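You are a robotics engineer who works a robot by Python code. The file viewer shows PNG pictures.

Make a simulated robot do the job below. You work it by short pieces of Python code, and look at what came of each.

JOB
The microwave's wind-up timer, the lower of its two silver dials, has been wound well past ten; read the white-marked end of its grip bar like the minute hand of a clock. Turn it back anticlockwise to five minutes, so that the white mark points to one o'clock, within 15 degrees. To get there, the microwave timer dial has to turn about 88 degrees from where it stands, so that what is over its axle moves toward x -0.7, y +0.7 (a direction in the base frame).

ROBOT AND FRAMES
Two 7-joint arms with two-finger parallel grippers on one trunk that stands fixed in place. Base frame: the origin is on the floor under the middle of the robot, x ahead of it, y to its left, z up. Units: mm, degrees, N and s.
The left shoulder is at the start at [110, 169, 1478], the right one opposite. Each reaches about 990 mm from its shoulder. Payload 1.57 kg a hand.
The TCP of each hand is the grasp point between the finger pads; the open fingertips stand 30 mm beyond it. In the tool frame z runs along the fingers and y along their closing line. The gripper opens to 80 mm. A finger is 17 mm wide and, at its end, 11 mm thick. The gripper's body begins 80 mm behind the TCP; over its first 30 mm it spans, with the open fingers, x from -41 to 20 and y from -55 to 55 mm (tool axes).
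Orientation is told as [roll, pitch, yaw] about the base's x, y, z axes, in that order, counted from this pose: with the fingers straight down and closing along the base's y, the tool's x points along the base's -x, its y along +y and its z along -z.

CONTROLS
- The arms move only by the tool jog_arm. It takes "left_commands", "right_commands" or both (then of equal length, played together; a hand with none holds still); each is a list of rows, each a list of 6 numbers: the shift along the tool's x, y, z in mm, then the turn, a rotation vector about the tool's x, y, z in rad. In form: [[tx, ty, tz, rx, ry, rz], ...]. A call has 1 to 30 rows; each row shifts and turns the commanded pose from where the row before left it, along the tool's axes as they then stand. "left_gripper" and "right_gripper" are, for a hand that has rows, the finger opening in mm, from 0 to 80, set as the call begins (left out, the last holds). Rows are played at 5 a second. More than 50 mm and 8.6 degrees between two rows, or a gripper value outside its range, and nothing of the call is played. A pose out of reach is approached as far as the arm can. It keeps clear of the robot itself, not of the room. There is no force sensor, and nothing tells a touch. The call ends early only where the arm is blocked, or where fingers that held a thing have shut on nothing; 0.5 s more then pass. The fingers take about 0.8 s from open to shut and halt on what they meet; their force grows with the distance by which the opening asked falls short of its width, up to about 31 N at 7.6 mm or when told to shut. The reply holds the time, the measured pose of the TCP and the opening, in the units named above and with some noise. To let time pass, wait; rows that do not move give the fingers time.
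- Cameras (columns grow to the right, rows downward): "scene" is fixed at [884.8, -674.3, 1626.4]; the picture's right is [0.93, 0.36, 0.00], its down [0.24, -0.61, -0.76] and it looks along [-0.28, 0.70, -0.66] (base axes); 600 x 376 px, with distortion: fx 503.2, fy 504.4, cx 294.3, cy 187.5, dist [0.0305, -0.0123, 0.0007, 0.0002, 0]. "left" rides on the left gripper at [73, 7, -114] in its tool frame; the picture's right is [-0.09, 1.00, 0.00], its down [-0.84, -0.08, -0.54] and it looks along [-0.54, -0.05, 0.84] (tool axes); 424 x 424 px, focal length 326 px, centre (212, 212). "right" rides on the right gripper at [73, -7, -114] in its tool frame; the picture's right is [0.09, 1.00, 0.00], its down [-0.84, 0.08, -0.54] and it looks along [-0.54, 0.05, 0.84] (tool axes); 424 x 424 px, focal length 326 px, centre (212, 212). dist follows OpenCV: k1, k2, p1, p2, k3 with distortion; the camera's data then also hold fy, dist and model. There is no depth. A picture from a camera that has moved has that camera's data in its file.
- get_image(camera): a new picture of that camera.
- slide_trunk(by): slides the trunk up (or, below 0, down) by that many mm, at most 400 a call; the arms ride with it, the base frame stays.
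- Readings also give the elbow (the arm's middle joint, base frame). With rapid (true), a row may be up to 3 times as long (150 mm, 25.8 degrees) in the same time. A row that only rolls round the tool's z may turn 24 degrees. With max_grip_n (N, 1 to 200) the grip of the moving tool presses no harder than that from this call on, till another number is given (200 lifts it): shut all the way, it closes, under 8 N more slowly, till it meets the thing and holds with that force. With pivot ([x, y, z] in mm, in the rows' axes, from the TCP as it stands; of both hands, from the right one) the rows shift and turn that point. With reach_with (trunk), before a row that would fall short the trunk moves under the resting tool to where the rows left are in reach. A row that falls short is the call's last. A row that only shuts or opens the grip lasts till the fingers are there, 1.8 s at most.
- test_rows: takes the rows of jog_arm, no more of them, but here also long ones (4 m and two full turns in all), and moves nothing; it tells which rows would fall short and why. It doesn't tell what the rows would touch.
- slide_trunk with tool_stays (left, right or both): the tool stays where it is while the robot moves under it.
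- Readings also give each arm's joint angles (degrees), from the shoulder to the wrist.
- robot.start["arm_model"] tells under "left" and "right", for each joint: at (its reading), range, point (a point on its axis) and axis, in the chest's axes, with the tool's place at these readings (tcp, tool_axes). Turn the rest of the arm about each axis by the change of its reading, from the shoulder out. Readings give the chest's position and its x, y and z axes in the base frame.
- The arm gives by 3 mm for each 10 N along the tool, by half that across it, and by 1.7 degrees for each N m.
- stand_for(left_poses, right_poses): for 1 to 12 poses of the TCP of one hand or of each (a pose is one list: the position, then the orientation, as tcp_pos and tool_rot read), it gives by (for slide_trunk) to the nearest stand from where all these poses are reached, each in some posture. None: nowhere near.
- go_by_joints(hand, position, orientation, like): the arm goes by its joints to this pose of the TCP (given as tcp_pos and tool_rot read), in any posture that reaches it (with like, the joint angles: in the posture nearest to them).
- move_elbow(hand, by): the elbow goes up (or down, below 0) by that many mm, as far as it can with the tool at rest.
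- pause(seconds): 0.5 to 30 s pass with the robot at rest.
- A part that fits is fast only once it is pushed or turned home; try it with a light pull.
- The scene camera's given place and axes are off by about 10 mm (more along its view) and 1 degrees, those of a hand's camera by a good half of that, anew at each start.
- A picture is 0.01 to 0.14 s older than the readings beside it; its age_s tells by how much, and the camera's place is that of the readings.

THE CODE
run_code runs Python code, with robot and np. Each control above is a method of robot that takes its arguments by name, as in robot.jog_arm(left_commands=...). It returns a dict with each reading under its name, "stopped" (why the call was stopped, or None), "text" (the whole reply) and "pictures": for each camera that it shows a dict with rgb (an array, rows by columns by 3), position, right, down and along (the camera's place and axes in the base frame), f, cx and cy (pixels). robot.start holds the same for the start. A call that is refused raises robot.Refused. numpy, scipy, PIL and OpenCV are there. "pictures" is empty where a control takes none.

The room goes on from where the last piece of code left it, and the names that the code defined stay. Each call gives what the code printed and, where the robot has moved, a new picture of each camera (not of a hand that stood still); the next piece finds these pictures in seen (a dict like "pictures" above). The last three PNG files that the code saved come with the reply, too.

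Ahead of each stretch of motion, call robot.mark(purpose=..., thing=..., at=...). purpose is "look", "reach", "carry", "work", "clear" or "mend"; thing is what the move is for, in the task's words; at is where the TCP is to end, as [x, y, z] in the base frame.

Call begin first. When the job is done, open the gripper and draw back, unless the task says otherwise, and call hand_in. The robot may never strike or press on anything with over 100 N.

Request:
begin()

```text
The code runs in /workdir/runs/start0.
time: 0.0
left_tcp_pos: [699.4, 134.9, 1225.3]
left_tool_rot: [-0.1, 0.1, 0.0]
left_finger_gap: 79.9
left_joint angles: [20.8, 35.8, -15.2, 3.7, 10.0, -39.8, 13.6]
left_elbow: [512.5, 179.3, 1441.3]
right_tcp_pos: [598.5, -412.5, 1222.3]
right_tool_rot: [0.1, -0.1, -0.1]
right_finger_gap: 80.1
right_joint angles: [74.0, 37.0, -29.2, 4.8, 20.5, -39.6, -7.0]
right_elbow: [405.1, -387.7, 1442.2]
trunk travel left (down, up): [-792.0, 98.0]
chest position: [5.2, -0.3, 1392.9]
chest axes: [[1.0, 0.0, -0.0033], [0.0, 1.0, 0.0008], [0.0033, -0.0008, 1.0]]
at 0 s; pictures: scene, right, left
```

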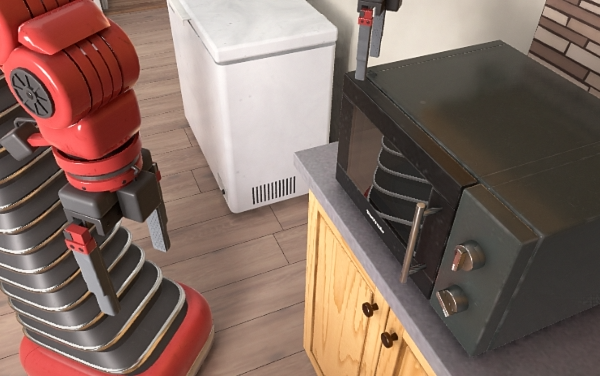

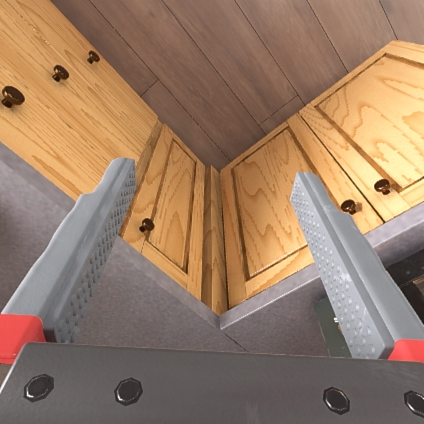

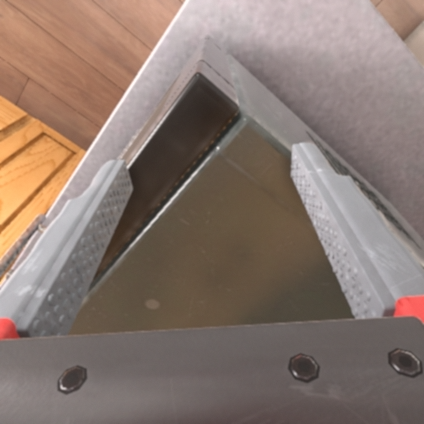

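```python
from PIL import Image
import cv2
s=robot.start
print(s.keys())
for k,v in s['pictures'].items():
    print(k,{a:b for a,b in v.items() if a!='rgb'})
print(s['arm_model'])
im=s['pictures']['scene']['rgb']
Image.fromarray(im).resize((1800,1128),Image.LANCZOS).save('scene.png')
Image.fromarray(im[220:340,410:530]).resize((1080,1080),Image.BICUBIC).save('crop.png')
Image.fromarray(s['pictures']['right']['rgb']).resize((1272,1272),Image.BICUBIC).save('right.png')
```

```text
dict_keys(['stopped', 'text', 'time', 'left_tcp_pos', 'left_tool_rot', 'left_finger_gap', 'left_joint angles', 'left_elbow', 'right_tcp_pos', 'right_tool_rot', 'right_finger_gap', 'right_joint angles', 'right_elbow', 'trunk travel left (down, up)', 'chest position', 'chest axes', 'pictures', 'arm_model'])
scene {'position': array([ 884.8, -674.3, 1626.4]), 'right': array([0.9312, 0.3646, 0.    ]), 'down': array([ 0.2389, -0.6102, -0.7554]), 'along': array([-0.2754,  0.7034, -0.6553]), 'f': 503.2, 'cx': 294.3, 'cy': 187.5, 'fy': 504.4, 'dist': array([ 0.0305, -0.0123,  0.0007,  0.0002,  0.    ]), 'model': 'radial', 'age_s': 0.041}
right {'position': array([ 526.7, -420.2, 1335.5]), 'right': array([-0.0918,  0.9958,  0.0016]), 'down': array([0.8372, 0.0763, 0.5416]), 'along': array([ 0.5392,  0.0511, -0.8406]), 'f': 325.6, 'cx': 212.0, 'cy': 212.0, 'age_s': 0.035}
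left {'position': array([ 627. ,  141.9, 1338.8]), 'right': array([9.280e-02, 9.957e-01, 6.000e-04]), 'down': array([ 0.839 , -0.0786,  0.5383]), 'along': array([ 0.536 , -0.0495, -0.8428]), 'f': 325.6, 'cx': 212.0, 'cy': 212.0, 'age_s': 0.03}
{'left': {'at': [20.8, 35.78, -15.24, 3.74, 10.02, -39.84, 13.56], 'range': [[-141.0, 141.0], [-24.0, 37.0], [-36.0, 36.0], [-17.0, 37.0], [-164.0, 164.0], [-39.0, 39.0], [-172.0, 172.0]], 'point': [[105.1, 170.5, 85.8], [188.1, 201.8, -63.9], [294.4, 226.0, -29.9], [504.8, 182.1, 51.0], [553.4, 170.4, 79.6], [690.6, 137.4, 52.7], [690.9, 137.3, -7.3]], 'axis': [[-0.0033, 0.0008, 1.0], [1.0655, -2.8044, 0.0058], [-0.5634, -0.2101, 1.9075], [-0.5846, -3.9108, -0.6035], [-0.8435, 0.2028, -0.4974], [-0.7016, -2.9168, 0.0003], [-0.0051, 0.0013, 1.0]], 'slides': [False, False, False, False, False, False, False], 'tcp': [691.7, 137.1, -162.3], 'tool_axes': [[-1.0, -0.0006, -0.0051], [-0.0005, 1.0, -0.0013], [0.0051, -0.0013, -1.0]]}, 'right': {'at': [73.95, 37.02, -29.21, 4.8, 20.55, -39.61, -7.0], 'range': [[-141.0, 141.0], [-24.0, 37.0], [-36.0, 36.0], [-17.0, 37.0], [-164.0, 164.0], [-39.0, 39.0], [-172.0, 172.0]], 'point': [[105.1, -168.2, 86.1], [130.5, -254.8, -60.6], [185.2, -343.7, -21.6], [399.1, -387.0, 48.8], [449.0, -393.2, 76.9], [589.2, -410.4, 48.9], [589.5, -410.5, -11.1]], 'axis': [[0.0033, -0.0008, -1.0], [-2.8831, -0.8294, -0.0089], [0.205, -0.6926, -1.865], [-1.1378, -3.634, 1.2244], [0.8665, -0.107, 0.4875], [-0.3671, -2.9775, -0.0012], [0.0058, -0.0003, -1.0]], 'slides': [False, False, False, False, False, False, False], 'tcp': [590.4, -410.5, -166.1], 'tool_axes': [[-1.0, 0.0005, -0.0058], [0.0005, 1.0, -0.0003], [0.0058, -0.0003, -1.0]]}}
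at 0 s; pictures: scene.png, crop.png, right.png
```

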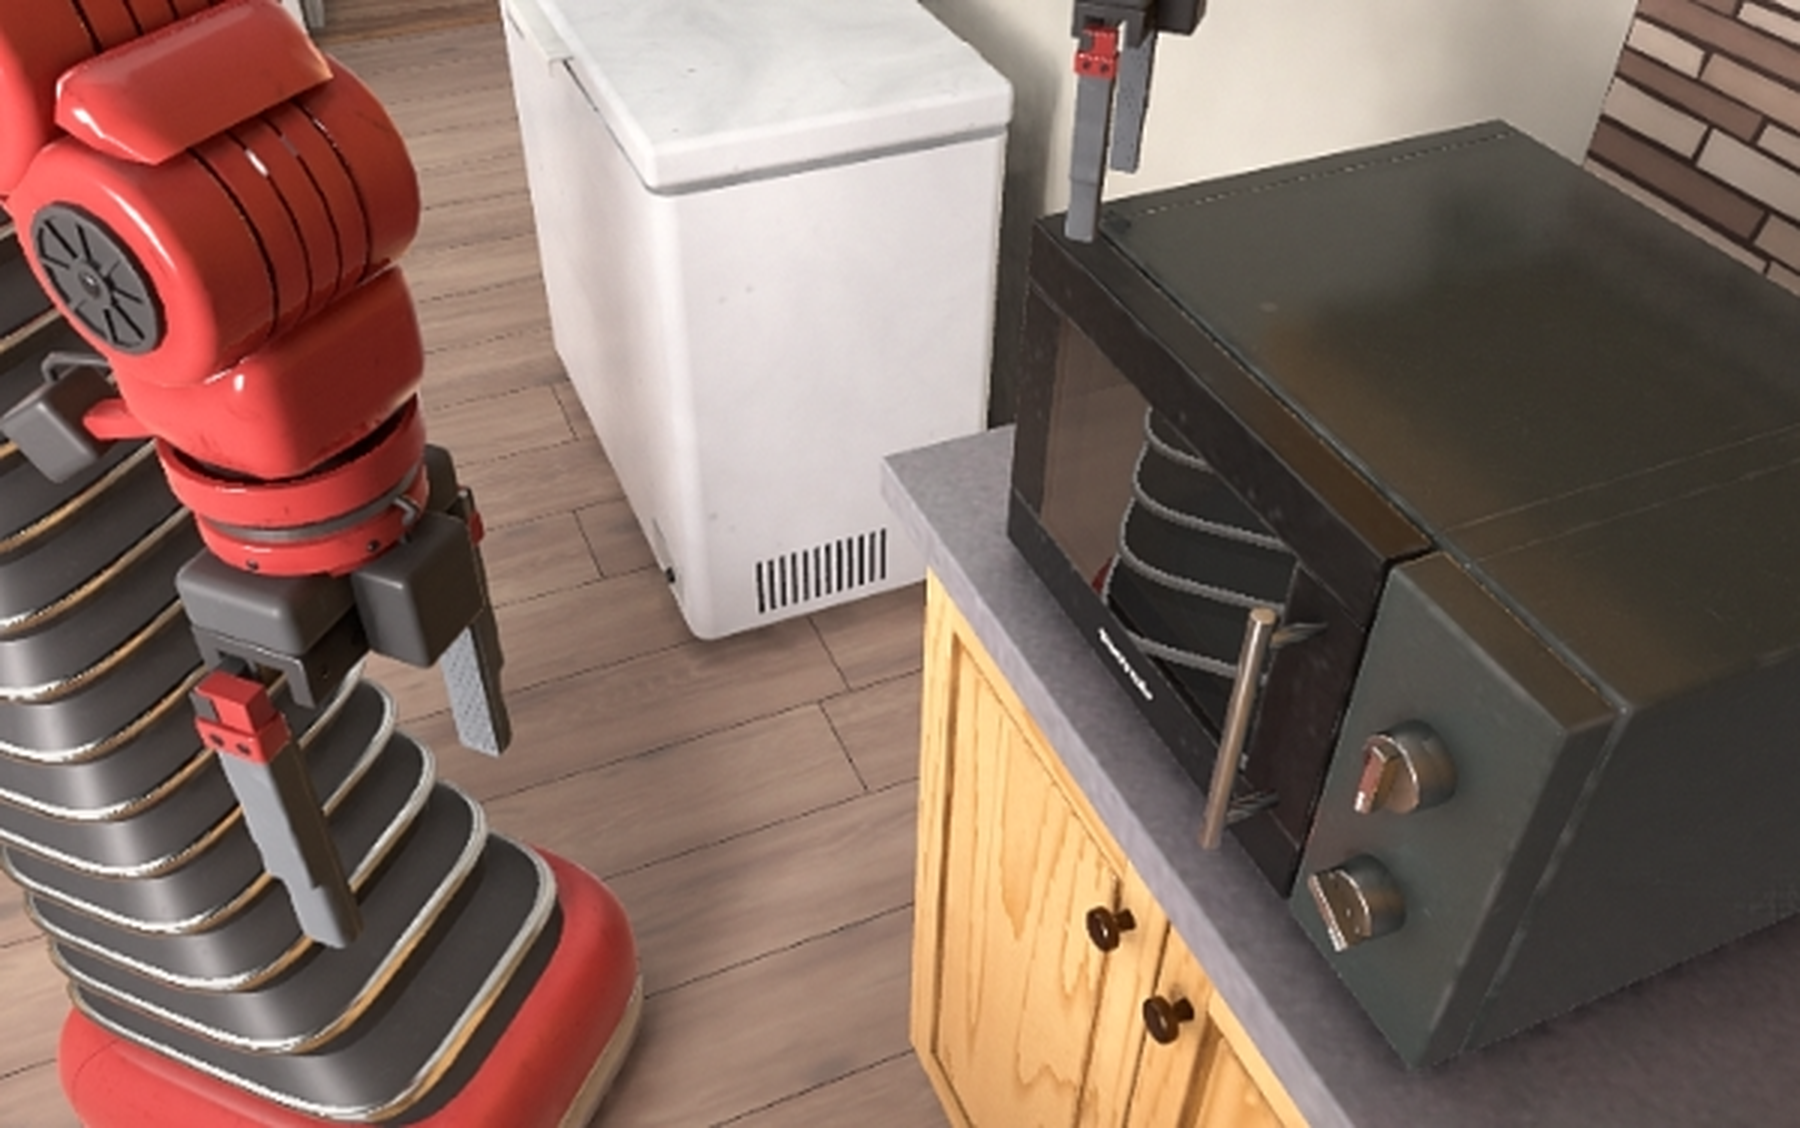

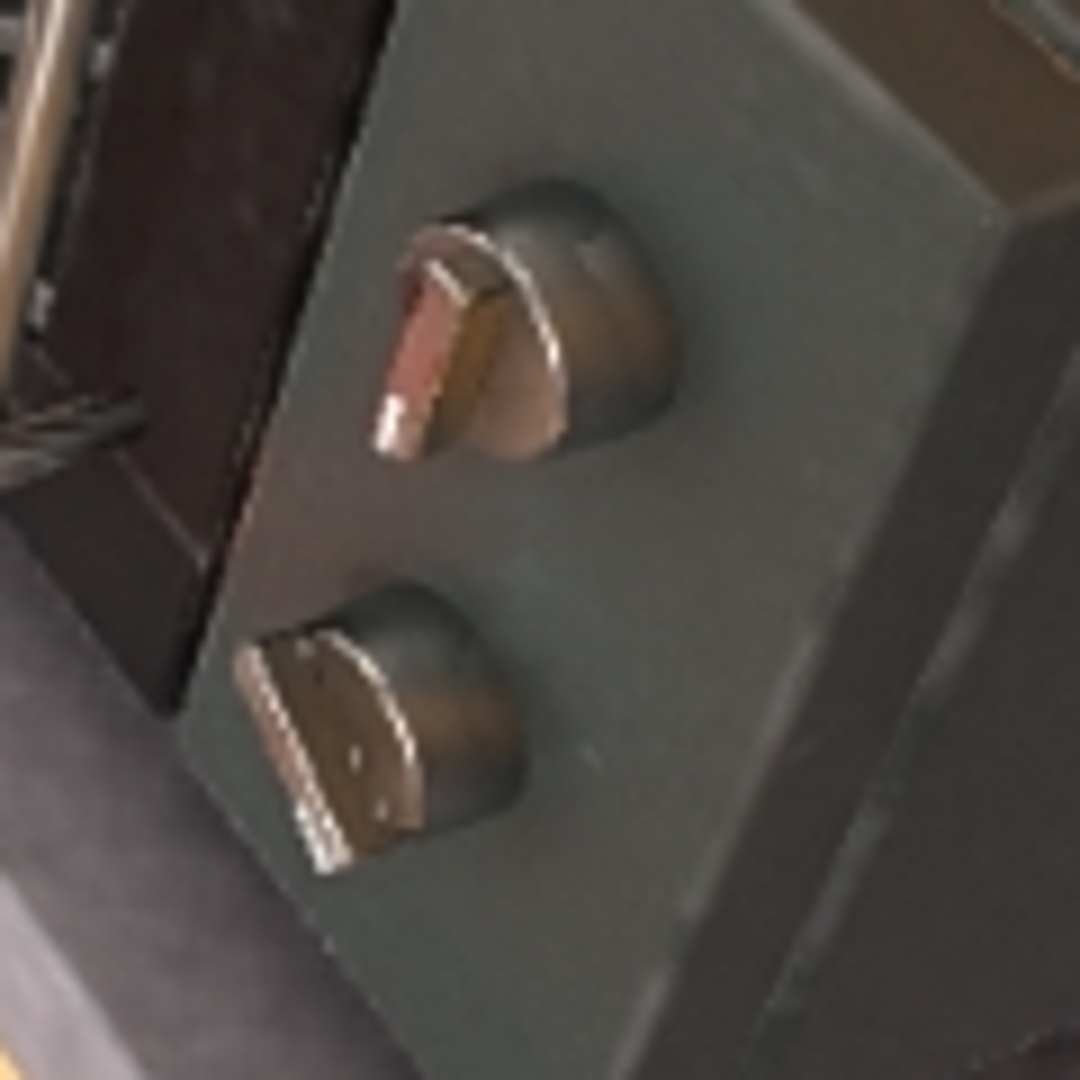

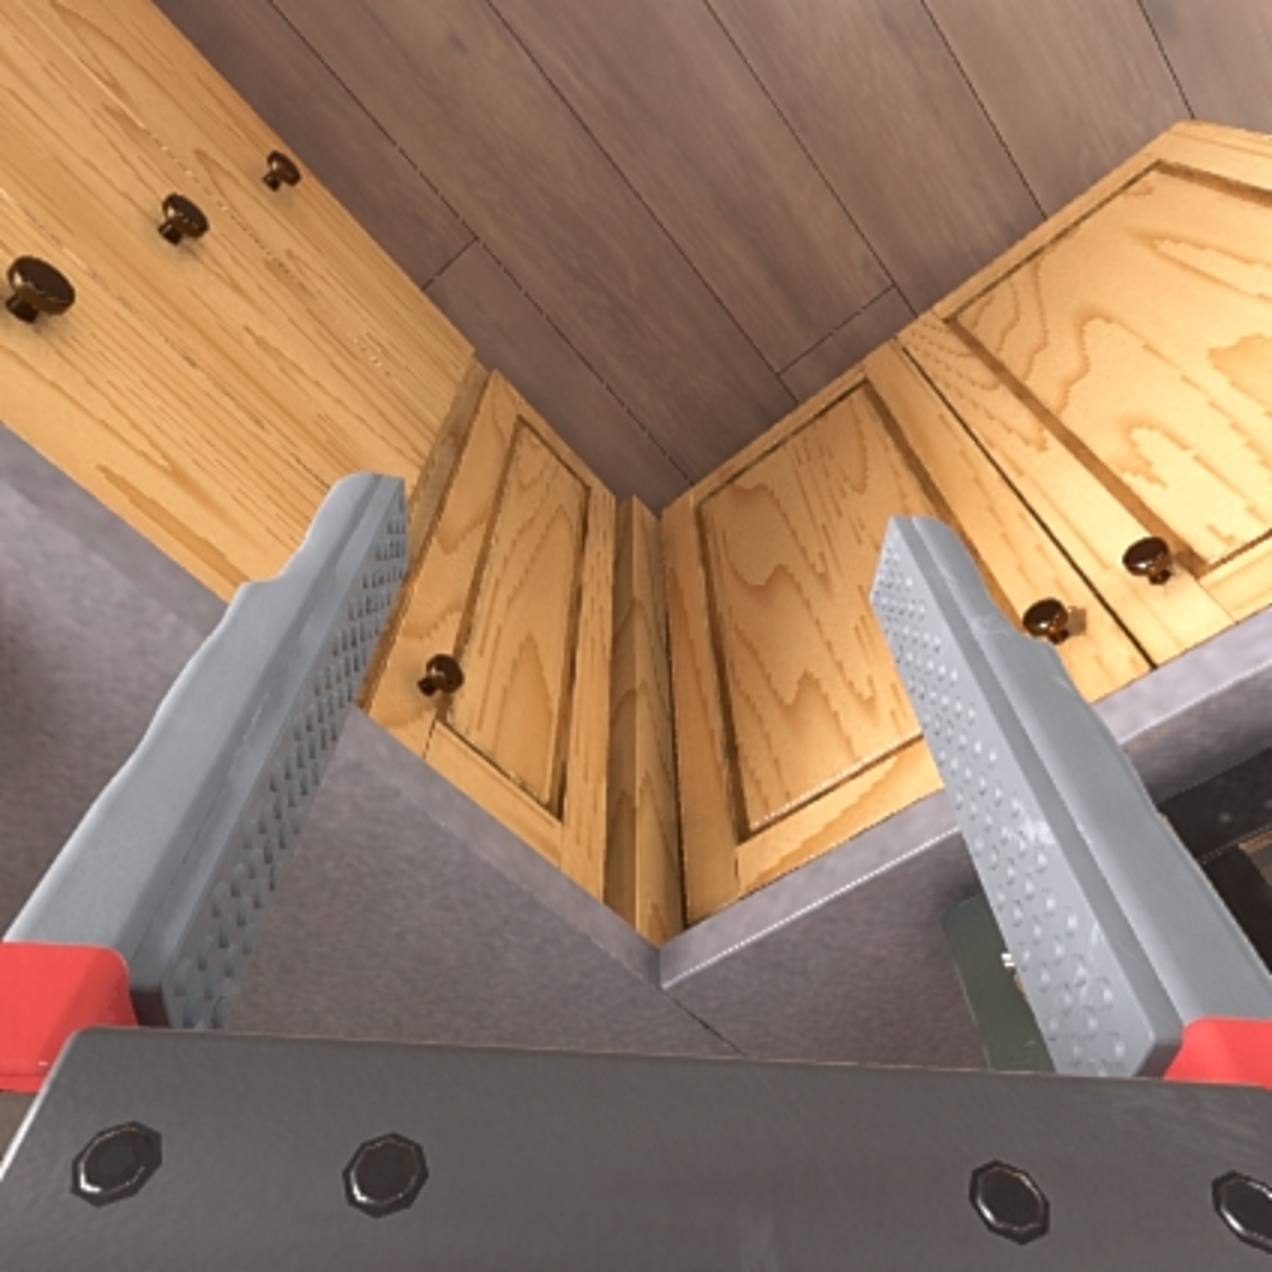

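```python
from scipy.spatial.transform import Rotation as Rot
np.set_printoptions(precision=3,suppress=True)
def ray(c,u,v):
    fy=c.get('fy',c['f'])
    if 'dist' in c:
        K=np.array([[c['f'],0,c['cx']],[0,fy,c['cy']],[0,0,1]])
        x,y=cv2.undistortPoints(np.array([[[u,v]]],float),K,np.array(c['dist']))[0,0]
    else:
        x,y=(u-c['cx'])/c['f'],(v-c['cy'])/fy
    d=x*c['right']+y*c['down']+c['along']
    return np.array(c['position'],float),d/np.linalg.norm(d)
def proj(c,P):
    P=np.atleast_2d(P)-c['position']
    q=np.stack([P@c['right'],P@c['down'],P@c['along']],1)
    fy=c.get('fy',c['f'])
    K=np.array([[c['f'],0,c['cx']],[0,fy,c['cy']],[0,0,1]])
    return cv2.projectPoints(q,np.zeros(3),np.zeros(3),K,np.array(c.get('dist',np.zeros(5)),float))[0][:,0]
def tri(rs):
    A=np.zeros((3,3));b=np.zeros(3)
    for o,d in rs:
        M=np.eye(3)-np.outer(d,d);A+=M;b+=M@o
    p=np.linalg.solve(A,b)
    return p,[np.linalg.norm(np.cross(p-o,d)) for o,d in rs]
def onz(r,z):
    o,d=r;return o+d*(z-o[2])/d[2]
P0=s['pictures'];S=P0['scene'];Rr=P0['right'];L=P0['left']
def p3(u,v): return ((u+.5)/3-.5,(v+.5)/3-.5)
print('mark',tri([ray(S,410+325/9-.5,220+850/9-.5),ray(Rr,*p3(1008,960))]))
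print('corner',tri([ray(S,*p3(1420,1070)),ray(Rr,*p3(943,912))]))
print('knob1',tri([ray(S,*p3(1103,930)),ray(Rr,*p3(1146,555))]))
print('knob2',tri([ray(S,*p3(1160,1020)),ray(Rr,*p3(1046,617))]))
print('topleft',tri([ray(S,*p3(1040,222)),ray(L,198,68)]))
for z in (900,920,940):
    a=onz(ray(Rr,*p3(665,988)),z);b=onz(ray(Rr,*p3(1270,660)),z)
    c=onz(ray(S,*p3(885,458)),z);d=onz(ray(S,*p3(1350,1125)),z)
    e=onz(ray(L,185,0),z);f=onz(ray(L,50,212),z)
    print(z,a,b,c,d,e,f,[np.degrees(np.arctan2(*(q-p)[1::-1])) for p,q in ((a,b),(d,c),(f,e))],[ (p[0]+p[1])/2**.5 for p in (a,b,c,d,e,f)])
for z in (1150,1180):
    a=onz(ray(S,*p3(1040,222)),z);b=onz(ray(S,*p3(1565,735)),z);c=onz(ray(S,*p3(1500,122)),z)
    print(a,b,c,np.degrees(np.arctan2(*(a-b)[1::-1])),np.degrees(np.arctan2(*(c-a)[1::-1])))
Image.fromarray(L['rgb']).resize((1272,1272),Image.BICUBIC).save('left.png')
```

```text
mark (array([ 931.571, -182.83 ,  994.583]), [np.float64(2.3985255829287153), np.float64(2.398525582928756)])
corner (array([ 988.751, -180.41 ,  911.212]), [np.float64(2.226961851499206), np.float64(2.2269618514994054)])
knob1 (array([799.307, -53.025, 765.443]), [np.float64(3.6102376432264385), np.float64(3.6102376432263577)])
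knob2 (array([ 851.274, -105.46 ,  766.383]), [np.float64(2.4719399975782608), np.float64(2.4719399975783394)])
topleft (array([ 660.181,  136.148, 1176.163]), [np.float64(9.350716977467004), np.float64(9.350716977466776)])
900 [1091.29  -348.017  900.   ] [789.758 -52.437 900.   ] [533.58  225.161 900.   ] [ 961.11  -214.886  900.   ] [620.391 112.156 900.   ] [ 881.936 -141.701  900.   ] [np.float64(135.57114282409415), np.float64(134.17341673086798), np.float64(135.85460037064914)] [np.float64(525.5733152997394), np.float64(521.36432729837), np.float64(536.5107213539627), np.float64(527.6598264747339), np.float64(517.9891038006234), np.float64(523.4254118211945)]
920 [1065.362 -351.332  920.   ] [777.677 -69.326 920.   ] [543.25  200.396 920.   ] [ 959.009 -227.535  920.   ] [620.692 113.512 920.   ] [ 870.317 -128.775  920.   ] [np.float64(135.57114282409418), np.float64(134.17341673086798), np.float64(135.85460037064914)] [np.float64(504.8951778437867), np.float64(500.87948435453507), np.float64(525.8371325898054), np.float64(517.2299297502029), np.float64(519.1607218614125), np.float64(524.3492492064789)]
940 [1039.433 -354.647  940.   ] [765.596 -86.216 940.   ] [552.92  175.631 940.   ] [ 956.908 -240.184  940.   ] [620.994 114.867 940.   ] [ 858.697 -115.849  940.   ] [np.float64(135.57114282409418), np.float64(134.17341673086798), np.float64(135.85460037064917)] [np.float64(484.21704038783406), np.float64(480.39464141070033), np.float64(515.163543825648), np.float64(506.80003302567195), np.float64(520.3323399222015), np.float64(525.2730865917634)]
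[ 655.847  188.589 1150.   ] [ 993.524 -160.603 1150.   ] [ 920.65   448.623 1150.   ] 134.03957176766005 44.47934031999976
[ 670.264  134.251 1180.   ] [ 986.677 -192.952 1180.   ] [ 918.392  377.91  1180.   ] 134.03957176766005 44.47934031999978
at 0 s; pictures: left.png
```

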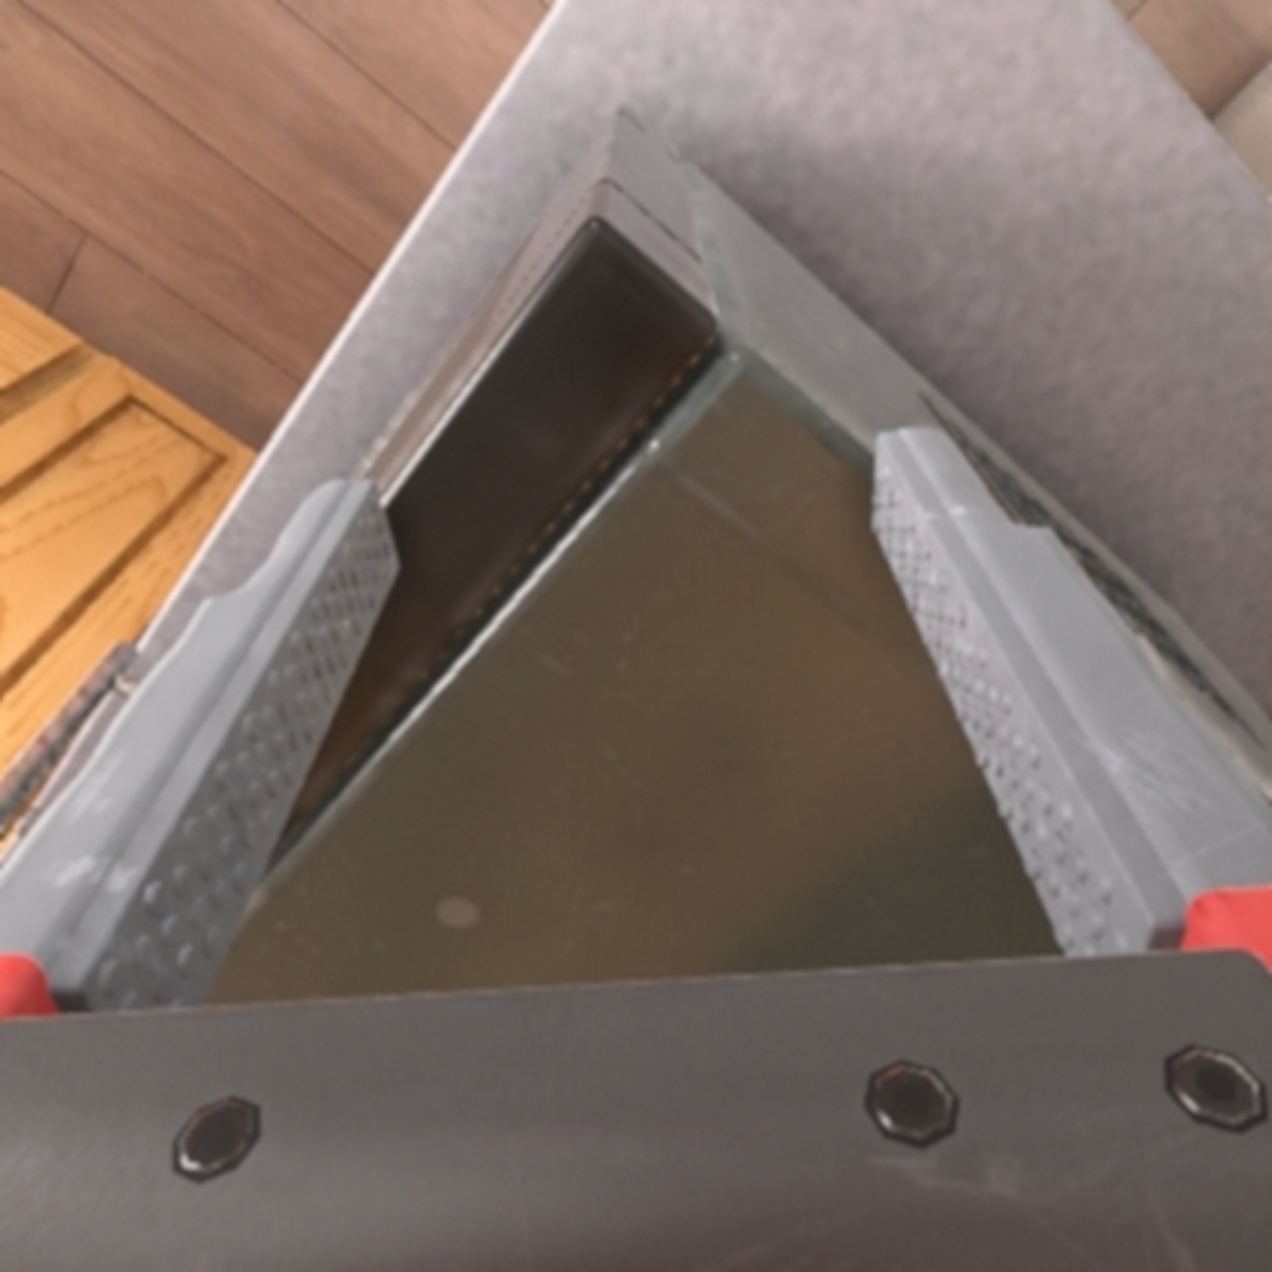

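```python
R0=np.diag([-1.,1,-1])
def R_of(rpy): return Rot.from_euler('xyz',rpy,degrees=True).as_matrix()@R0
def rpy_of(R): return Rot.from_matrix(R@R0.T).as_euler('xyz',degrees=True)
az=np.radians(45.)
n=np.array([np.cos(az),np.sin(az),0]);up=np.array([0,0,1.]);rt=np.cross(n,up)
def Rclock(a,n=n):
    rt=np.cross(n,up);rt/=np.linalg.norm(rt);u=np.cross(rt,n)
    a=np.radians(a);x=np.cos(a)*u+np.sin(a)*rt
    return np.stack([x,np.cross(n,x),n],1)
def onplane(r,d0):
    o,d=r;return o+d*(d0-o@n)/(d@n)
def c9(u,v): return (410+u/9-.5,220+v/9-.5)
for nm,uv in dict(a=(243,652),b=(335,868),ua=(445,280),ub=(395,455)).items():
    p=onplane(ray(S,*c9(*uv)),530);print(nm,p,p@rt)
D=np.array([920,-171,1003.])
for seq in ((118,75,30),(-62,-105,-150)):
    poses=[list(D-n*120)+list(rpy_of(Rclock(seq[0])))]+[list(D-n*20)+list(rpy_of(Rclock(a))) for a in seq]
    poses=[[float(x) for x in p] for p in poses]
    print(np.array(poses))
    print(robot.stand_for(right_poses=poses))
def rows_to(p0,Ra,ps,Rs):
    rows=[];p=np.array(p0,float);R=Ra
    for q,Q in zip(ps,Rs):
        rows.append([float(x) for x in list(R.T@(q-p))+list(Rot.from_matrix(R.T@Q).as_rotvec())]);p=q;R=Q
    return rows
p0=np.array(s['right_tcp_pos']);Ra=R_of(s['right_tool_rot'])
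for seq in ((118,75,30),(-62,-105,-150)):
    rows=rows_to(p0,Ra,[D-n*120]+[D-n*20]*3,[Rclock(seq[0])]+[Rclock(a) for a in seq])
    print(np.array(rows))
    print(robot.test_rows(right_commands=rows))
```

```text
a [ 911.859 -162.325 1015.957] 759.5626688517686
b [ 933.735 -184.202  996.493] 790.5008803413747
ua [ 923.584 -174.051 1124.028] 776.1447499543608
ub [ 924.233 -174.7   1085.376] 777.0632356028135
[[ 835.147 -255.853 1003.     -90.     -28.     135.   ]
 [ 905.858 -185.142 1003.     -90.     -28.     135.   ]
 [ 905.858 -185.142 1003.     -90.      15.     135.   ]
 [ 905.858 -185.142 1003.     -90.      60.     135.   ]]
{'stopped': None, 'text': 'by: None', 'by': None, 'pictures': {}}
[[ 835.147 -255.853 1003.      90.      28.     -45.   ]
 [ 905.858 -185.142 1003.      90.      28.     -45.   ]
 [ 905.858 -185.142 1003.      90.     -15.     -45.   ]
 [ 905.858 -185.142 1003.      90.     -60.     -45.   ]]
{'stopped': None, 'text': 'by: None', 'by': None, 'pictures': {}}
[[-235.99   156.676  219.986    0.26    -1.75    -1.427]
 [   0.       0.     100.       0.       0.       0.   ]
 [   0.       0.       0.       0.       0.      -0.75 ]
 [   0.       0.       0.      -0.       0.      -0.785]]
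{'stopped': None, 'text': 'right hand would fall short: row 1, 2, 3, 4 (row 1: joint 3, 6 at its end (1 is at the shoulder); short by 318.0 mm and 116.0 degrees; no clear posture reaches the last pose from here; with reach_with the robot looks for a place from which the rows are in reach)', 'right hand would fall short': 'row 1, 2, 3, 4 (row 1: joint 3, 6 at its end (1 is at the shoulder); short by 318.0 mm and 116.0 degrees; no clear posture reaches the last pose from here; with reach_with the robot looks for a place from which the rows are in reach)', 'pictures': {}}
[[-235.99   156.676  219.986   -1.64    -0.244    0.988]
 [  -0.      -0.     100.       0.       0.       0.   ]
 [   0.       0.       0.       0.      -0.      -0.75 ]
 [   0.       0.       0.       0.      -0.      -0.785]]
{'stopped': None, 'text': "right hand would fall short: row 1, 2, 3, 4 (row 1: the arm can't take that pose from this posture; short by 217.0 mm and 67.0 degrees; no clear posture reaches the last pose from here; with reach_with the robot looks for a place from which the rows are in reach)", 'right hand would fall short': "row 1, 2, 3, 4 (row 1: the arm can't take that pose from this posture; short by 217.0 mm and 67.0 degrees; no clear posture reaches the last pose from here; with reach_with the robot looks for a place from which the rows are in reach)", 'pictures': {}}
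at 4 s; pictures: scene
```

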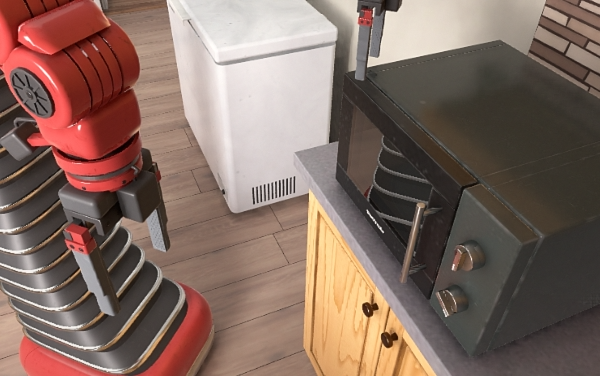

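```python
from scipy.optimize import least_squares
AM=s['arm_model']
Cp=np.array(s['chest position']);Ca=np.array(s['chest axes']).T
def fk(hand,q,dz=0,pts=False):
    m=AM[hand];R=np.eye(3);t=np.zeros(3);P=[]
    for i in range(7):
        a=np.array(m['axis'][i]);p=np.array(m['point'][i])
        P.append(R@p+t)
        Ri=Rot.from_rotvec(a*np.radians(q[i]-m['at'][i])).as_matrix()
        t=R@(p-Ri@p)+t;R=R@Ri
    o=Cp+np.array([0,0,dz])
    tcp=Ca@(R@np.array(m['tcp'])+t)+o
    Rt=Ca@R@np.array(m['tool_axes']).T
    if pts: return tcp,Rt,np.array([Ca@p+o for p in P])
    return tcp,Rt
print(fk('right',s['right_joint angles'],pts=True))
def ik(hand,p,R,dz=None,q0=None,rng=np.random.default_rng(0)):
    rg=np.array(AM[hand]['range'])
    if q0 is None: q0=rng.uniform(rg[:,0],rg[:,1])
    q0=np.clip(q0,rg[:,0]+.01,rg[:,1]-.01)
    free=dz is None
    def f(x):
        t,Q=fk(hand,x[:7],x[7]*10 if free else dz)
        return np.r_[t-p,300*Rot.from_matrix(Q.T@R).as_rotvec()]
    lo,hi=rg[:,0],rg[:,1];x0=q0
    if free: lo=np.r_[lo,-79.2];hi=np.r_[hi,9.8];x0=np.r_[q0,-30]
    r=least_squares(f,x0,bounds=(lo,hi),max_nfev=80)
    return r.x,np.linalg.norm(r.fun[:3]),np.degrees(np.linalg.norm(r.fun[3:])/300)
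D=np.array([922,-173,1005.])
for hand in ('right','left'):
  for a in (118,-62):
    res=[ik(hand,D-n*20,Rclock(a)) for _ in range(10)]
    res.sort(key=lambda r:r[1]+r[2]*5)
    print(hand,a)
    for r in res[:6]: print(np.round(r[0],1),round(r[1],1),round(r[2],1))
```

```text
(array([ 594.887, -411.366, 1224.28 ]), array([[-1.   ,  0.002,  0.003],
       [ 0.002,  1.   ,  0.001],
       [-0.003,  0.001, -1.   ]]), array([[ 110.584, -168.569, 1478.519],
       [ 135.425, -255.073, 1331.666],
       [ 190.187, -344.091, 1370.308],
       [ 404.279, -387.777, 1439.887],
       [ 454.269, -394.088, 1467.802],
       [ 594.341, -411.485, 1439.284],
       [ 594.458, -411.524, 1379.283]]))
right 118
[ 22.   28.4 -10.7   1.1 -91.5  13.6  27.6 -32.7] 45.0 5.0
[ 22.   28.4 -10.7   1.1 -91.5  13.6  27.6 -32.7] 45.0 5.0
[ 22.   28.4 -10.7   1.1 -91.5  13.6  27.6 -32.7] 45.0 5.0
[  22.    28.4    2.6    1.1   90.6  -22.4 -152.3  -32.6] 45.1 5.0
[  22.    28.4    2.6    1.1   90.6  -22.4 -152.3  -32.6] 45.1 5.0
[ 24.5  28.4   0.1  -6.5 106.2 -22.6 172.  -26.8] 51.1 7.2
right -62
[  22.    28.4  -10.7    1.1  -91.5   13.6 -152.3  -32.7] 45.0 5.0
[  22.    28.4  -10.7    1.1  -91.5   13.6 -152.3  -32.7] 45.0 5.0
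[  22.    28.4  -10.7    1.1  -91.5   13.6 -152.3  -32.7] 45.0 5.0
[  22.    28.4  -10.7    1.1  -91.5   13.6 -152.3  -32.7] 45.0 5.0
[  22.    28.4  -10.7    1.1  -91.5   13.6 -152.3  -32.7] 45.0 5.0
[ 22.   28.4   2.6   1.1  90.6 -22.4  27.7 -32.7] 45.1 5.0
left 118
[-32.6  28.8  -8.8   0.8 -91.3 -25.7 152.5 -32.3] 148.1 18.2
[-32.6  28.8  -8.8   0.8 -91.3 -25.7 152.5 -32.3] 148.1 18.2
[-32.6  28.8  -8.8   0.8 -91.3 -25.7 152.5 -32.3] 148.1 18.2
[-32.6  28.8   4.5   0.9  90.5  16.8 -27.9 -32.4] 148.1 18.2
[-32.6  28.8   4.5   0.9  90.5  16.8 -27.9 -32.4] 148.1 18.2
[-32.6  28.8   4.5   0.9  90.5  16.8 -27.9 -32.4] 148.1 18.2
left -62
[-32.6  28.8  -8.8   0.8 -91.3 -25.7 -27.5 -32.3] 148.1 18.2
[-32.6  28.8  -8.8   0.8 -91.3 -25.7 -27.5 -32.3] 148.1 18.2
[-32.6  28.8  -8.8   0.8 -91.3 -25.7 -27.5 -32.3] 148.1 18.2
[-32.6  28.8  -8.8   0.8 -91.3 -25.7 -27.5 -32.3] 148.1 18.2
[-32.6  28.8  -8.8   0.8 -91.3 -25.7 -27.5 -32.3] 148.1 18.2
[-32.6  28.8   4.5   0.9  90.5  16.8 152.1 -32.4] 148.1 18.2
at 4 s; pictures: none, as the robot has not moved
```

```python
def nv(yaw,pitch=0):
    y,p=np.radians([yaw,pitch]);return np.array([np.cos(y)*np.cos(p),np.sin(y)*np.cos(p),-np.sin(p)])
def pose(p,R): return [float(x) for x in list(p)+list(rpy_of(R))]
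for x in (880,900,920,930,945,970,1000):
    R=Rclock(118,nv(0));p=np.array([x,-170,1005.])
    r=ik('right',p,R,q0=np.array([22,28,-10,1,-90,13,27.]))
    print(x,robot.stand_for(right_poses=[pose(p,R)])['text'],np.round(r[0],1),round(r[1],1),round(r[2],1))
for yaw in (10,15,20,25,30,35):
    z=nv(yaw);R=Rclock(118,z);p=D+5*n-22*z
    r=ik('right',p,R,q0=np.array([22,28,-10,1,-90,13,27.]))
    print(yaw,robot.stand_for(right_poses=[pose(p,R)])['text'],np.round(r[0],1),round(r[1],1),round(r[2],1))
g=robot.get_image(camera='scene');print(g['text'])
```

```text
880 by: -200.0 [ 13.3  26.2  -7.1  -1.8   2.3   6.2 -67.  -14.8] 0.0 0.0
900 by: -300.0 [  10.1   19.2   -8.     5.1 -163.5   -4.    93.4  -22.8] 0.0 0.0
920 by: -300.0 [  0.4  23.9  -4.9   4.8 -86.5  -3.   21.4 -24.2] 0.0 0.0
930 by: -400.0 [   1.2   27.2   -3.9    0.7 -130.7   -2.9   67.8  -34.9] 0.0 0.0
945 by: -400.0 [ 11.6  28.5  -7.2   8.2  -5.9  -9.5 -57.9 -32.8] 0.0 0.0
970 by: -400.0 [  11.2   28.9  -11.    -2.5 -137.2   -5.7   75.3  -36.3] 33.1 0.9
1000 by: None [  8.2  28.4  -4.1   8.5   0.2  -9.7 -62.9 -32.7] 54.3 0.0
10 by: -300.0 [ 17.6  27.2 -11.4  -0.2 -31.7   3.2 -33.9 -20.4] 0.0 0.0
15 by: -300.0 [ 11.7  34.5  -8.8  -3.1 -88.4   3.2  30.4 -43.5] 0.0 0.0
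20 by: -400.0 [ 13.7  24.1  -9.1   4.2 -95.6   5.4  28.2 -25.6] 0.0 0.0
25 by: -400.0 [ 17.6  28.4 -10.7   1.1 -91.5   7.   27.7 -32.7] 1.6 0.1
30 by: -400.0 [ 18.9  28.4 -10.7   1.1 -91.5   8.8  27.7 -32.7] 12.0 1.1
35 by: -400.0 [ 20.   28.4 -10.7   1.1 -91.5  10.5  27.7 -32.7] 23.0 2.2
taken
at 15 s; pictures: scene
```

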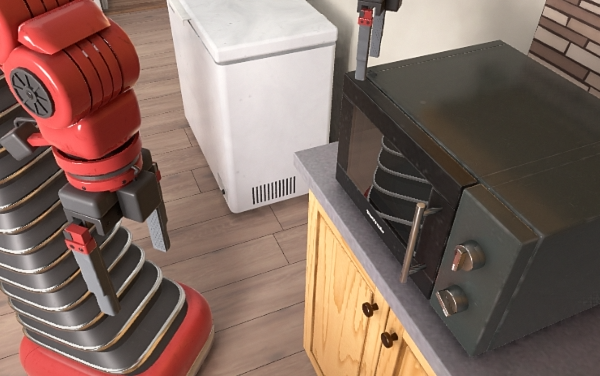

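```python
for yaw in (38,40,42,45):
    z=nv(yaw);R=Rclock(118,z);p=D+5*n-22*z
    print(yaw,p,robot.stand_for(right_poses=[pose(p,R)])['text'])
for back in (25,30,40,50,70,120):
    R=Rclock(118);p=D-back*n
    r=ik('right',p,R,q0=np.array([22,28,-10,1,-90,13,27.]))
    print('back',back,robot.stand_for(right_poses=[pose(p,R)])['text'],np.round(r[0],1),round(r[1],1),round(r[2],1))
g=robot.get_image(camera='scene')
a=S['rgb'][270:325,425:480];b=g['pictures']['scene']['rgb'][270:325,425:480]
Image.fromarray(np.hstack([a,b])).resize((1320,660),Image.BICUBIC).save('cmp.png')
```

```text
38 [ 908.199 -183.009 1005.   ] by: None
40 [ 908.683 -183.606 1005.   ] by: None
42 [ 909.186 -184.185 1005.   ] by: None
45 [ 909.979 -185.021 1005.   ] by: None
back 25 by: None [ 22.4  28.4 -10.7   1.1 -91.5  13.8  27.6 -32.7] 43.0 4.8
back 30 by: None [ 22.8  28.4 -10.7   1.1 -91.5  14.   27.6 -32.7] 41.1 4.6
back 40 by: None [ 23.7  28.4 -10.7   1.1 -91.5  14.4  27.6 -32.7] 37.2 4.2
back 50 by: None [ 24.5  28.4 -10.7   1.1 -91.5  14.8  27.6 -32.7] 33.5 3.9
back 70 by: None [ 26.3  28.4 -10.7   1.1 -91.5  15.6  27.6 -32.7] 26.6 3.2
back 120 by: -400.0 [ 30.7  28.4 -10.7   1.1 -91.6  17.6  27.6 -32.7] 11.5 1.4
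at 22 s; pictures: scene, cmp.png
```

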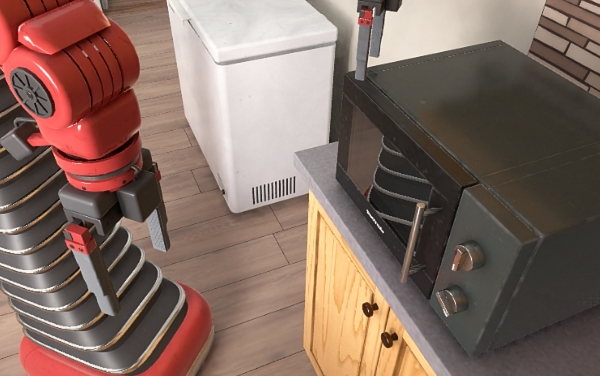

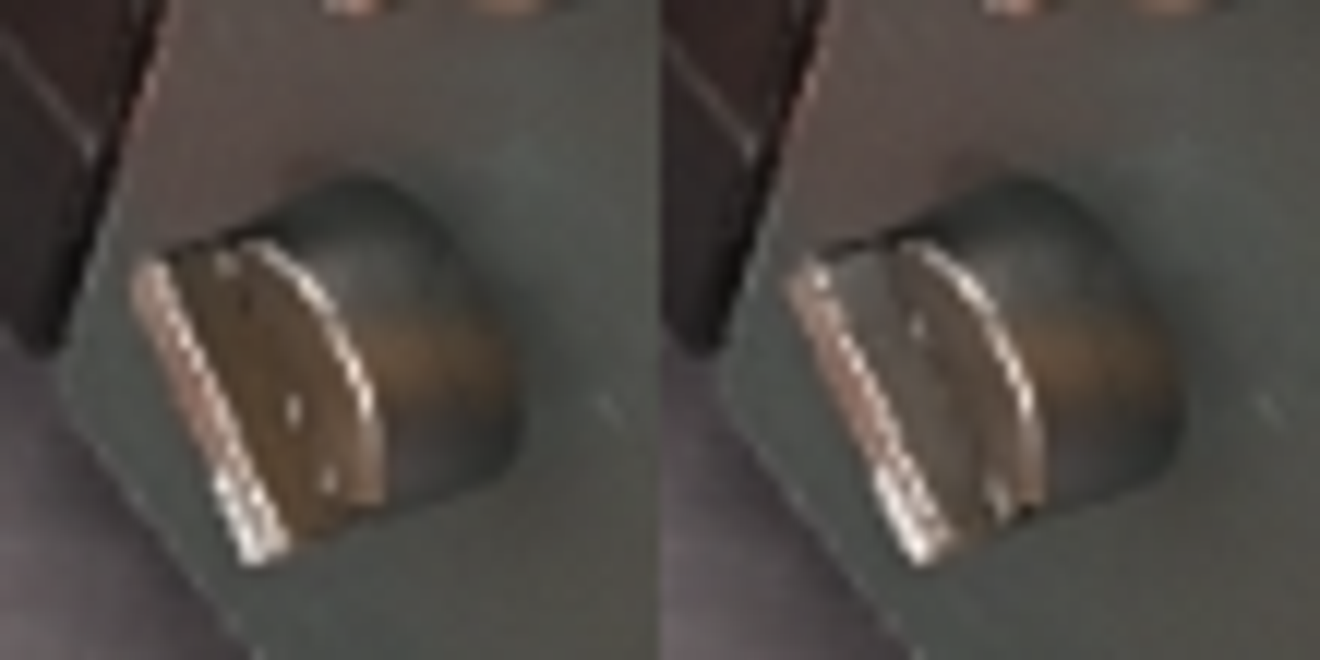

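```python
R=Rclock(118,nv(0))
for x,z in ((970,1405),(935,1335),(935,1405),(970,905),(970,805),(1000,805)):
    print(x,z,robot.stand_for(right_poses=[pose(np.array([x,-170,z]),R)])['text'])
rows=rows_to(p0,Ra,[np.array([850,-170,1350.]),np.array([920,-170,1350.]),np.array([940,-170,1350.]),np.array([960,-170,1350.]),np.array([980,-170,1350.])],[R]*5)
print(robot.test_rows(right_commands=rows)['text'])
```

```text
970 1405 by: 0.0
935 1335 by: -100.0
935 1405 by: 0.0
970 905 by: -500.0
970 805 by: -600.0
1000 805 by: None
right hand would fall short: row 1, 2, 3 (row 1: joint 3, 6 at its end (1 is at the shoulder); short by 314.0 mm and 89.0 degrees; another posture of the arm reaches the last pose; with reach_with the robot looks for a place from which the rows are in reach)
at 28 s; pictures: scene
```

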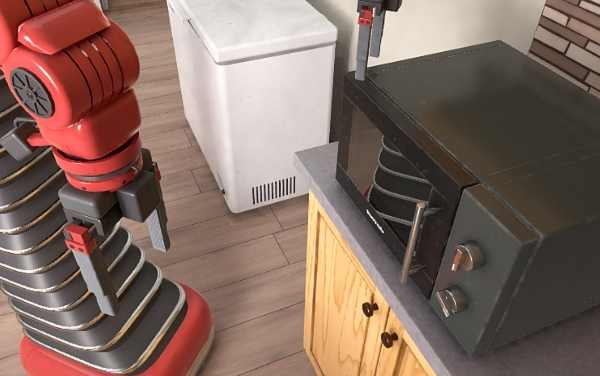

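```python
def rv(v):
    th=np.linalg.norm(v)
    if th<1e-12: return np.eye(3)
    k=v/th;K=np.array([[0,-k[2],k[1]],[k[2],0,-k[0]],[-k[1],k[0],0]])
    return np.eye(3)+np.sin(th)*K+(1-np.cos(th))*K@K
CH={}
for hand in ('left','right'):
    m=AM[hand];A=[np.array(a) for a in m['axis']];Pp=[np.array(p) for p in m['point']]
    N=[int(round(np.linalg.norm(a))) for a in A];U=[a/np.linalg.norm(a) for a in A]
    d=U[0]*(-np.sign(U[0][2]));ch=[(0,Pp[0],U[0])];prev=Pp[0]
    for i in range(1,7):
        Ri=rv(U[i]*np.radians(m['at'][i]));ds=[d]
        for k in range(N[i]): ds.append(Ri@ds[-1])
        pts=[Pp[i]]
        for k in range(N[i]-1,0,-1): pts.insert(0,pts[0]-57.6*ds[k])
        e=pts[0]-prev;print(hand,i+1,N[i],round(e@d,1),round(np.linalg.norm(np.cross(e,d)),1))
        ch+=[(i,p,U[i]) for p in pts];d=ds[-1];prev=Pp[i]
    CH[hand]=ch
def fk(hand,q,dz=0,pts=False):
    m=AM[hand];R=np.eye(3);t=np.zeros(3);P=[];last=-1
    for i,p,a in CH[hand]:
        if pts:P.append(R@p+t)
        if i!=last: Ri=rv(a*np.radians(q[i]-m['at'][i]));last=i
        t=R@(p-Ri@p)+t;R=R@Ri
    o=Cp+np.array([0,0,dz])
    tcp=Ca@(R@np.array(m['tcp'])+t)+o
    Rt=Ca@R@np.array(m['tool_axes']).T
    if pts: return tcp,Rt,np.array([Ca@p+o for p in P])
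    return tcp,Rt
for yaw in (25,30,35,40,45):
  for q0 in ([22,28,-10,1,-90,13,27.],[22,28,-10,1,90,-13,-150.]):
    z=nv(yaw);R=Rclock(115,z);p=D+5*n-25*z
    r=ik('right',p,R,q0=np.array(q0))
    print(yaw,np.round(r[0],1),round(r[1],1),round(r[2],1))
print(g['text'],g.keys())
```

```text
left 2 3 85.0 0.1
left 3 2 57.6 0.1
left 4 4 57.5 0.0
left 5 1 57.6 0.1
left 6 3 54.5 0.0
left 7 1 60.0 0.0
right 2 3 85.0 0.1
right 3 2 57.5 0.0
right 4 4 57.5 0.0
right 5 1 57.6 0.0
right 6 3 54.5 0.1
right 7 1 60.0 0.1
25 [ 38.   24.1 -16.7   3.1 -95.3  10.2  20.  -21.5] 0.0 0.0
25 [  33.4   23.3  -13.5    3.5   87.4  -10.8 -162.5  -19.4] 0.0 0.0
30 [ 34.5  26.3 -13.1   1.8 -91.6  12.9  20.7 -24.3] 0.0 0.0
30 [  27.3   27.2   -8.1    3.    83.8  -14.2 -149.5  -28.8] 8.2 1.0
35 [ 27.6  28.3  -7.2   1.4 -91.9  16.   25.9 -28.6] 1.6 0.2
35 [  27.6   28.    -7.3    2.4   85.   -16.  -149.8  -29.5] 2.3 0.3
40 [ 15.8  32.8   1.9  -2.5 -89.7  19.6  23.4 -34.8] 6.4 0.8
40 [  15.8   32.8    1.9   -2.5   90.3  -19.6 -156.6  -34.8] 6.5 0.8
45 [ 16.6  32.8   2.   -2.5 -89.9  21.   23.4 -34.8] 19.8 2.7
45 [  16.6   32.8    2.    -2.4   90.1  -21.  -156.6  -34.8] 19.8 2.7
taken dict_keys(['stopped', 'text', 'taken', 'pictures'])
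at 28 s; pictures: none, as the robot has not moved
```

```python
for dz in (-280,-320,-360):
  for yaw in (32,34,36):
    z=nv(yaw);R=Rclock(-65,z);p=D+5*n-25*z
    r=ik('right',p,R,dz=dz,q0=np.array([30,28,-10,2,85,-15,27.]))
    print(dz,yaw,np.round(r[0],1),round(r[1],1),round(r[2],1))
DZ=-320
z=nv(33);Rpre=Rclock(-65,z);ppre=D+5*n-(25+100)*z
qs=np.array(s['right_joint angles'])
r=ik('right',ppre,Rpre,dz=DZ,q0=np.array([55,28,-22,3,85,-15,27.]));print(r,ppre,rpy_of(Rpre))
qpre=r[0]
Nn=18
def ease(u): return u*u*(3-2*u)
us=[ease((i+1)/Nn) for i in range(Nn)]
e0=p0-fk('right',qs)[0]
ps=[];Rs=[]
for u in us:
    t,Q=fk('right',qs+(qpre-qs)*u);ps.append(t+e0*(1-u));Rs.append(Q)
print(np.array(ps).round())
rr=rows_to(p0,Ra,ps,Rs)
print([ (round(np.linalg.norm(r[:3])),round(np.degrees(np.linalg.norm(r[3:])),1)) for r in rr])
pl0=np.array(s['left_tcp_pos']);Rl=R_of(s['left_tool_rot'])
pl1=np.array([545,35,1225.])
print('left',ik('left',pl1,Rl,dz=0,q0=np.array(s['left_joint angles'])))
lr=rows_to(pl0,Rl,[pl0+(pl1-pl0)*u for u in us],[Rl]*Nn)
print(robot.test_rows(right_commands=rr,left_commands=lr)['text'])
```

```text
-280 32 [ 34.6  27.9 -12.7   1.5  87.1 -13.8  25.4] 0.0 0.0
-280 34 [ 29.7  28.5  -8.9   0.7  90.1 -15.3  22.9] 0.0 0.0
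-280 36 [ 20.9  29.2  -2.3  -0.4  92.8 -17.4  20.2] 0.0 0.0
-320 32 [ 35.7  28.8 -13.6   2.3  81.3 -13.7  34.3] 0.0 0.0
-320 34 [ 30.6  29.1  -9.5   2.   83.9 -15.3  32.4] 0.1 0.0
-320 36 [ 22.7  29.5  -3.6   1.4  86.6 -17.2  30.1] 0.0 0.0
-360 32 [ 13.5  27.5   1.9   6.9  74.1 -17.3  50.6] 0.0 0.0
-360 34 [ 29.9  30.5  -9.    2.1  81.4 -15.5  38.1] 0.8 0.1
-360 36 [ 29.9  30.5  -8.7   2.   82.3 -16.2  37.3] 3.9 0.5
(array([ 74.23 ,  28.464, -33.423,   1.926,  79.012, -13.737,  33.931]), np.float64(7.348334996054037e-08), np.float64(4.29311928281432e-09)) [ 820.702 -237.544 1005.   ] [ 90.  25. -57.]
[[ 601. -409. 1221.]
 [ 609. -400. 1217.]
 [ 621. -386. 1213.]
 [ 637. -366. 1209.]
 [ 654. -343. 1207.]
 [ 673. -317. 1208.]
 [ 693. -290. 1214.]
 [ 712. -265. 1224.]
 [ 730. -244. 1238.]
 [ 748. -228. 1255.]
 [ 764. -218. 1272.]
 [ 778. -214. 1288.]
 [ 791. -215. 1302.]
 [ 801. -220. 1312.]
 [ 810. -226. 1319.]
 [ 816. -232. 1323.]
 [ 819. -236. 1324.]
 [ 821. -238. 1325.]]
[(4, np.float64(0.8)), (13, np.float64(2.4)), (20, np.float64(3.8)), (25, np.float64(5.2)), (29, np.float64(6.4)), (32, np.float64(7.5)), (33, np.float64(8.5)), (33, np.float64(9.3)), (31, np.float64(9.9)), (29, np.float64(10.3)), (25, np.float64(10.3)), (22, np.float64(10.1)), (18, np.float64(9.5)), (15, np.float64(8.5)), (12, np.float64(7.2)), (9, np.float64(5.5)), (6, np.float64(3.6)), (2, np.float64(1.3))]
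left (array([ 43.599,  37.   , -35.982,   5.43 ,  27.342, -39.   ,  39.904]), np.float64(54.908161719564724), np.float64(4.276278843499423))
left hand would fall short: row 8, 9, 10, 11, 12, 13, 14, 15, 16, 17, 18 (row 8: joint 2, 6 at its end (1 is at the shoulder); short by 13.0 mm and 0.0 degrees; no clear posture reaches the last pose from here; it does with the tool turned by [30.0, 0.0, 0.0] degrees about the base axes; with reach_with the robot looks for a place from which the rows are in reach)
at 30 s; pictures: scene
```

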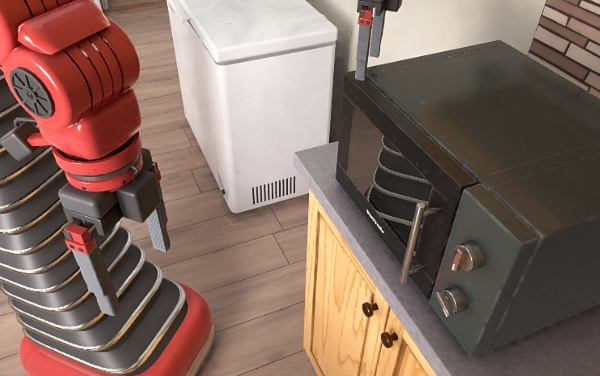

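```python
for uv,zz in (((1110,0),900),((1270,200),900),((1215,118),0),((1270,75),0)):
    p=onz(ray(L,*p3(*uv)),zz);print(p,'n',p@n,'t',p@rt)
for uv in ((705,638),(925,580)):
    p=onz(ray(S,*p3(*uv)),0);print('freezer',p,'n',p@n,'t',p@rt)
for dz in (-240,-270,-300):
    z=nv(37.5);R=Rclock(-65,z);p=D+5*n-25*z
    r=ik('right',p,R,dz=dz,q0=np.array([30,28,-10,2,85,-15,27.]))
    print(dz,np.round(r[0],1),round(r[1],1),round(r[2],1))
DZ=-290
z=nv(33);Rpre=Rclock(-66,z);ppre=D+5*n-(25+90)*z
r=ik('right',ppre,Rpre,dz=DZ,q0=np.array([55,28,-22,3,85,-15,27.]));print(r,ppre,rpy_of(Rpre))
qpre=r[0];Nn=23
us=[ease((i+1)/Nn) for i in range(Nn)]
ps=[];Rs=[]
for u in us:
    t,Q=fk('right',qs+(qpre-qs)*u);ps.append(t+e0*(1-u));Rs.append(Q)
rr=rows_to(p0,Ra,ps,Rs)
print(max(np.degrees(np.linalg.norm(r[3:])) for r in rr),ps[-1])
sh=np.array([110,170,0.]);lps=[];lRs=[]
for u in us:
    Q=rv(up*np.radians(33*u));lps.append(sh+Q@(pl0-sh));lRs.append(Q@Rl)
lr=rows_to(pl0,Rl,lps,lRs);print(lps[-1],lps[-1]@n,lps[-1]@rt)
print(robot.test_rows(right_commands=rr+[[0,0,45,0,0,0]]*2+[[0,0,0,0,0,-.37]]*4,left_commands=lr+[[0]*6]*6)['text'])
```

```text
[639.426 319.806 900.   ] n 678.2795411410478 t 226.00602063810788
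[716.437 397.472 900.   ] n 787.6521190683382 t 225.54249965802876
[799.181 831.726   0.   ] n 1153.225374457777 t -23.012874042811443
[758.798 886.727   0.   ] n 1163.5620353883817 t -90.45937740379055
freezer [  6.503 805.847  -0.   ] n 574.4178842948365 t -565.2217295727778
freezer [ 278.287 1057.833    0.   ] n 944.7798737966691 t -551.2225570773425
-240 [ 15.1  29.2   1.8  -2.5  98.2 -18.8  10.4] 6.4 0.8
-270 [ 15.2  30.2   1.8  -2.5  96.1 -18.8  13.9] 3.3 0.4
-300 [ 15.3  31.2   1.8  -2.5  93.9 -18.8  17.5] 1.1 0.1
(array([ 67.852,  24.594, -30.005,   4.437,  66.485, -14.966,  37.076]), np.float64(1.6554410338367526e-09), np.float64(2.3451031644131895e-10)) [ 829.088 -232.098 1005.   ] [ 90.  24. -57.]
7.983831836894797 [ 829.088 -232.098 1295.   ]
[ 623.429  461.573 1225.3  ] 767.212394257035 114.44972448255106
every row is in reach
at 33 s; pictures: scene
```

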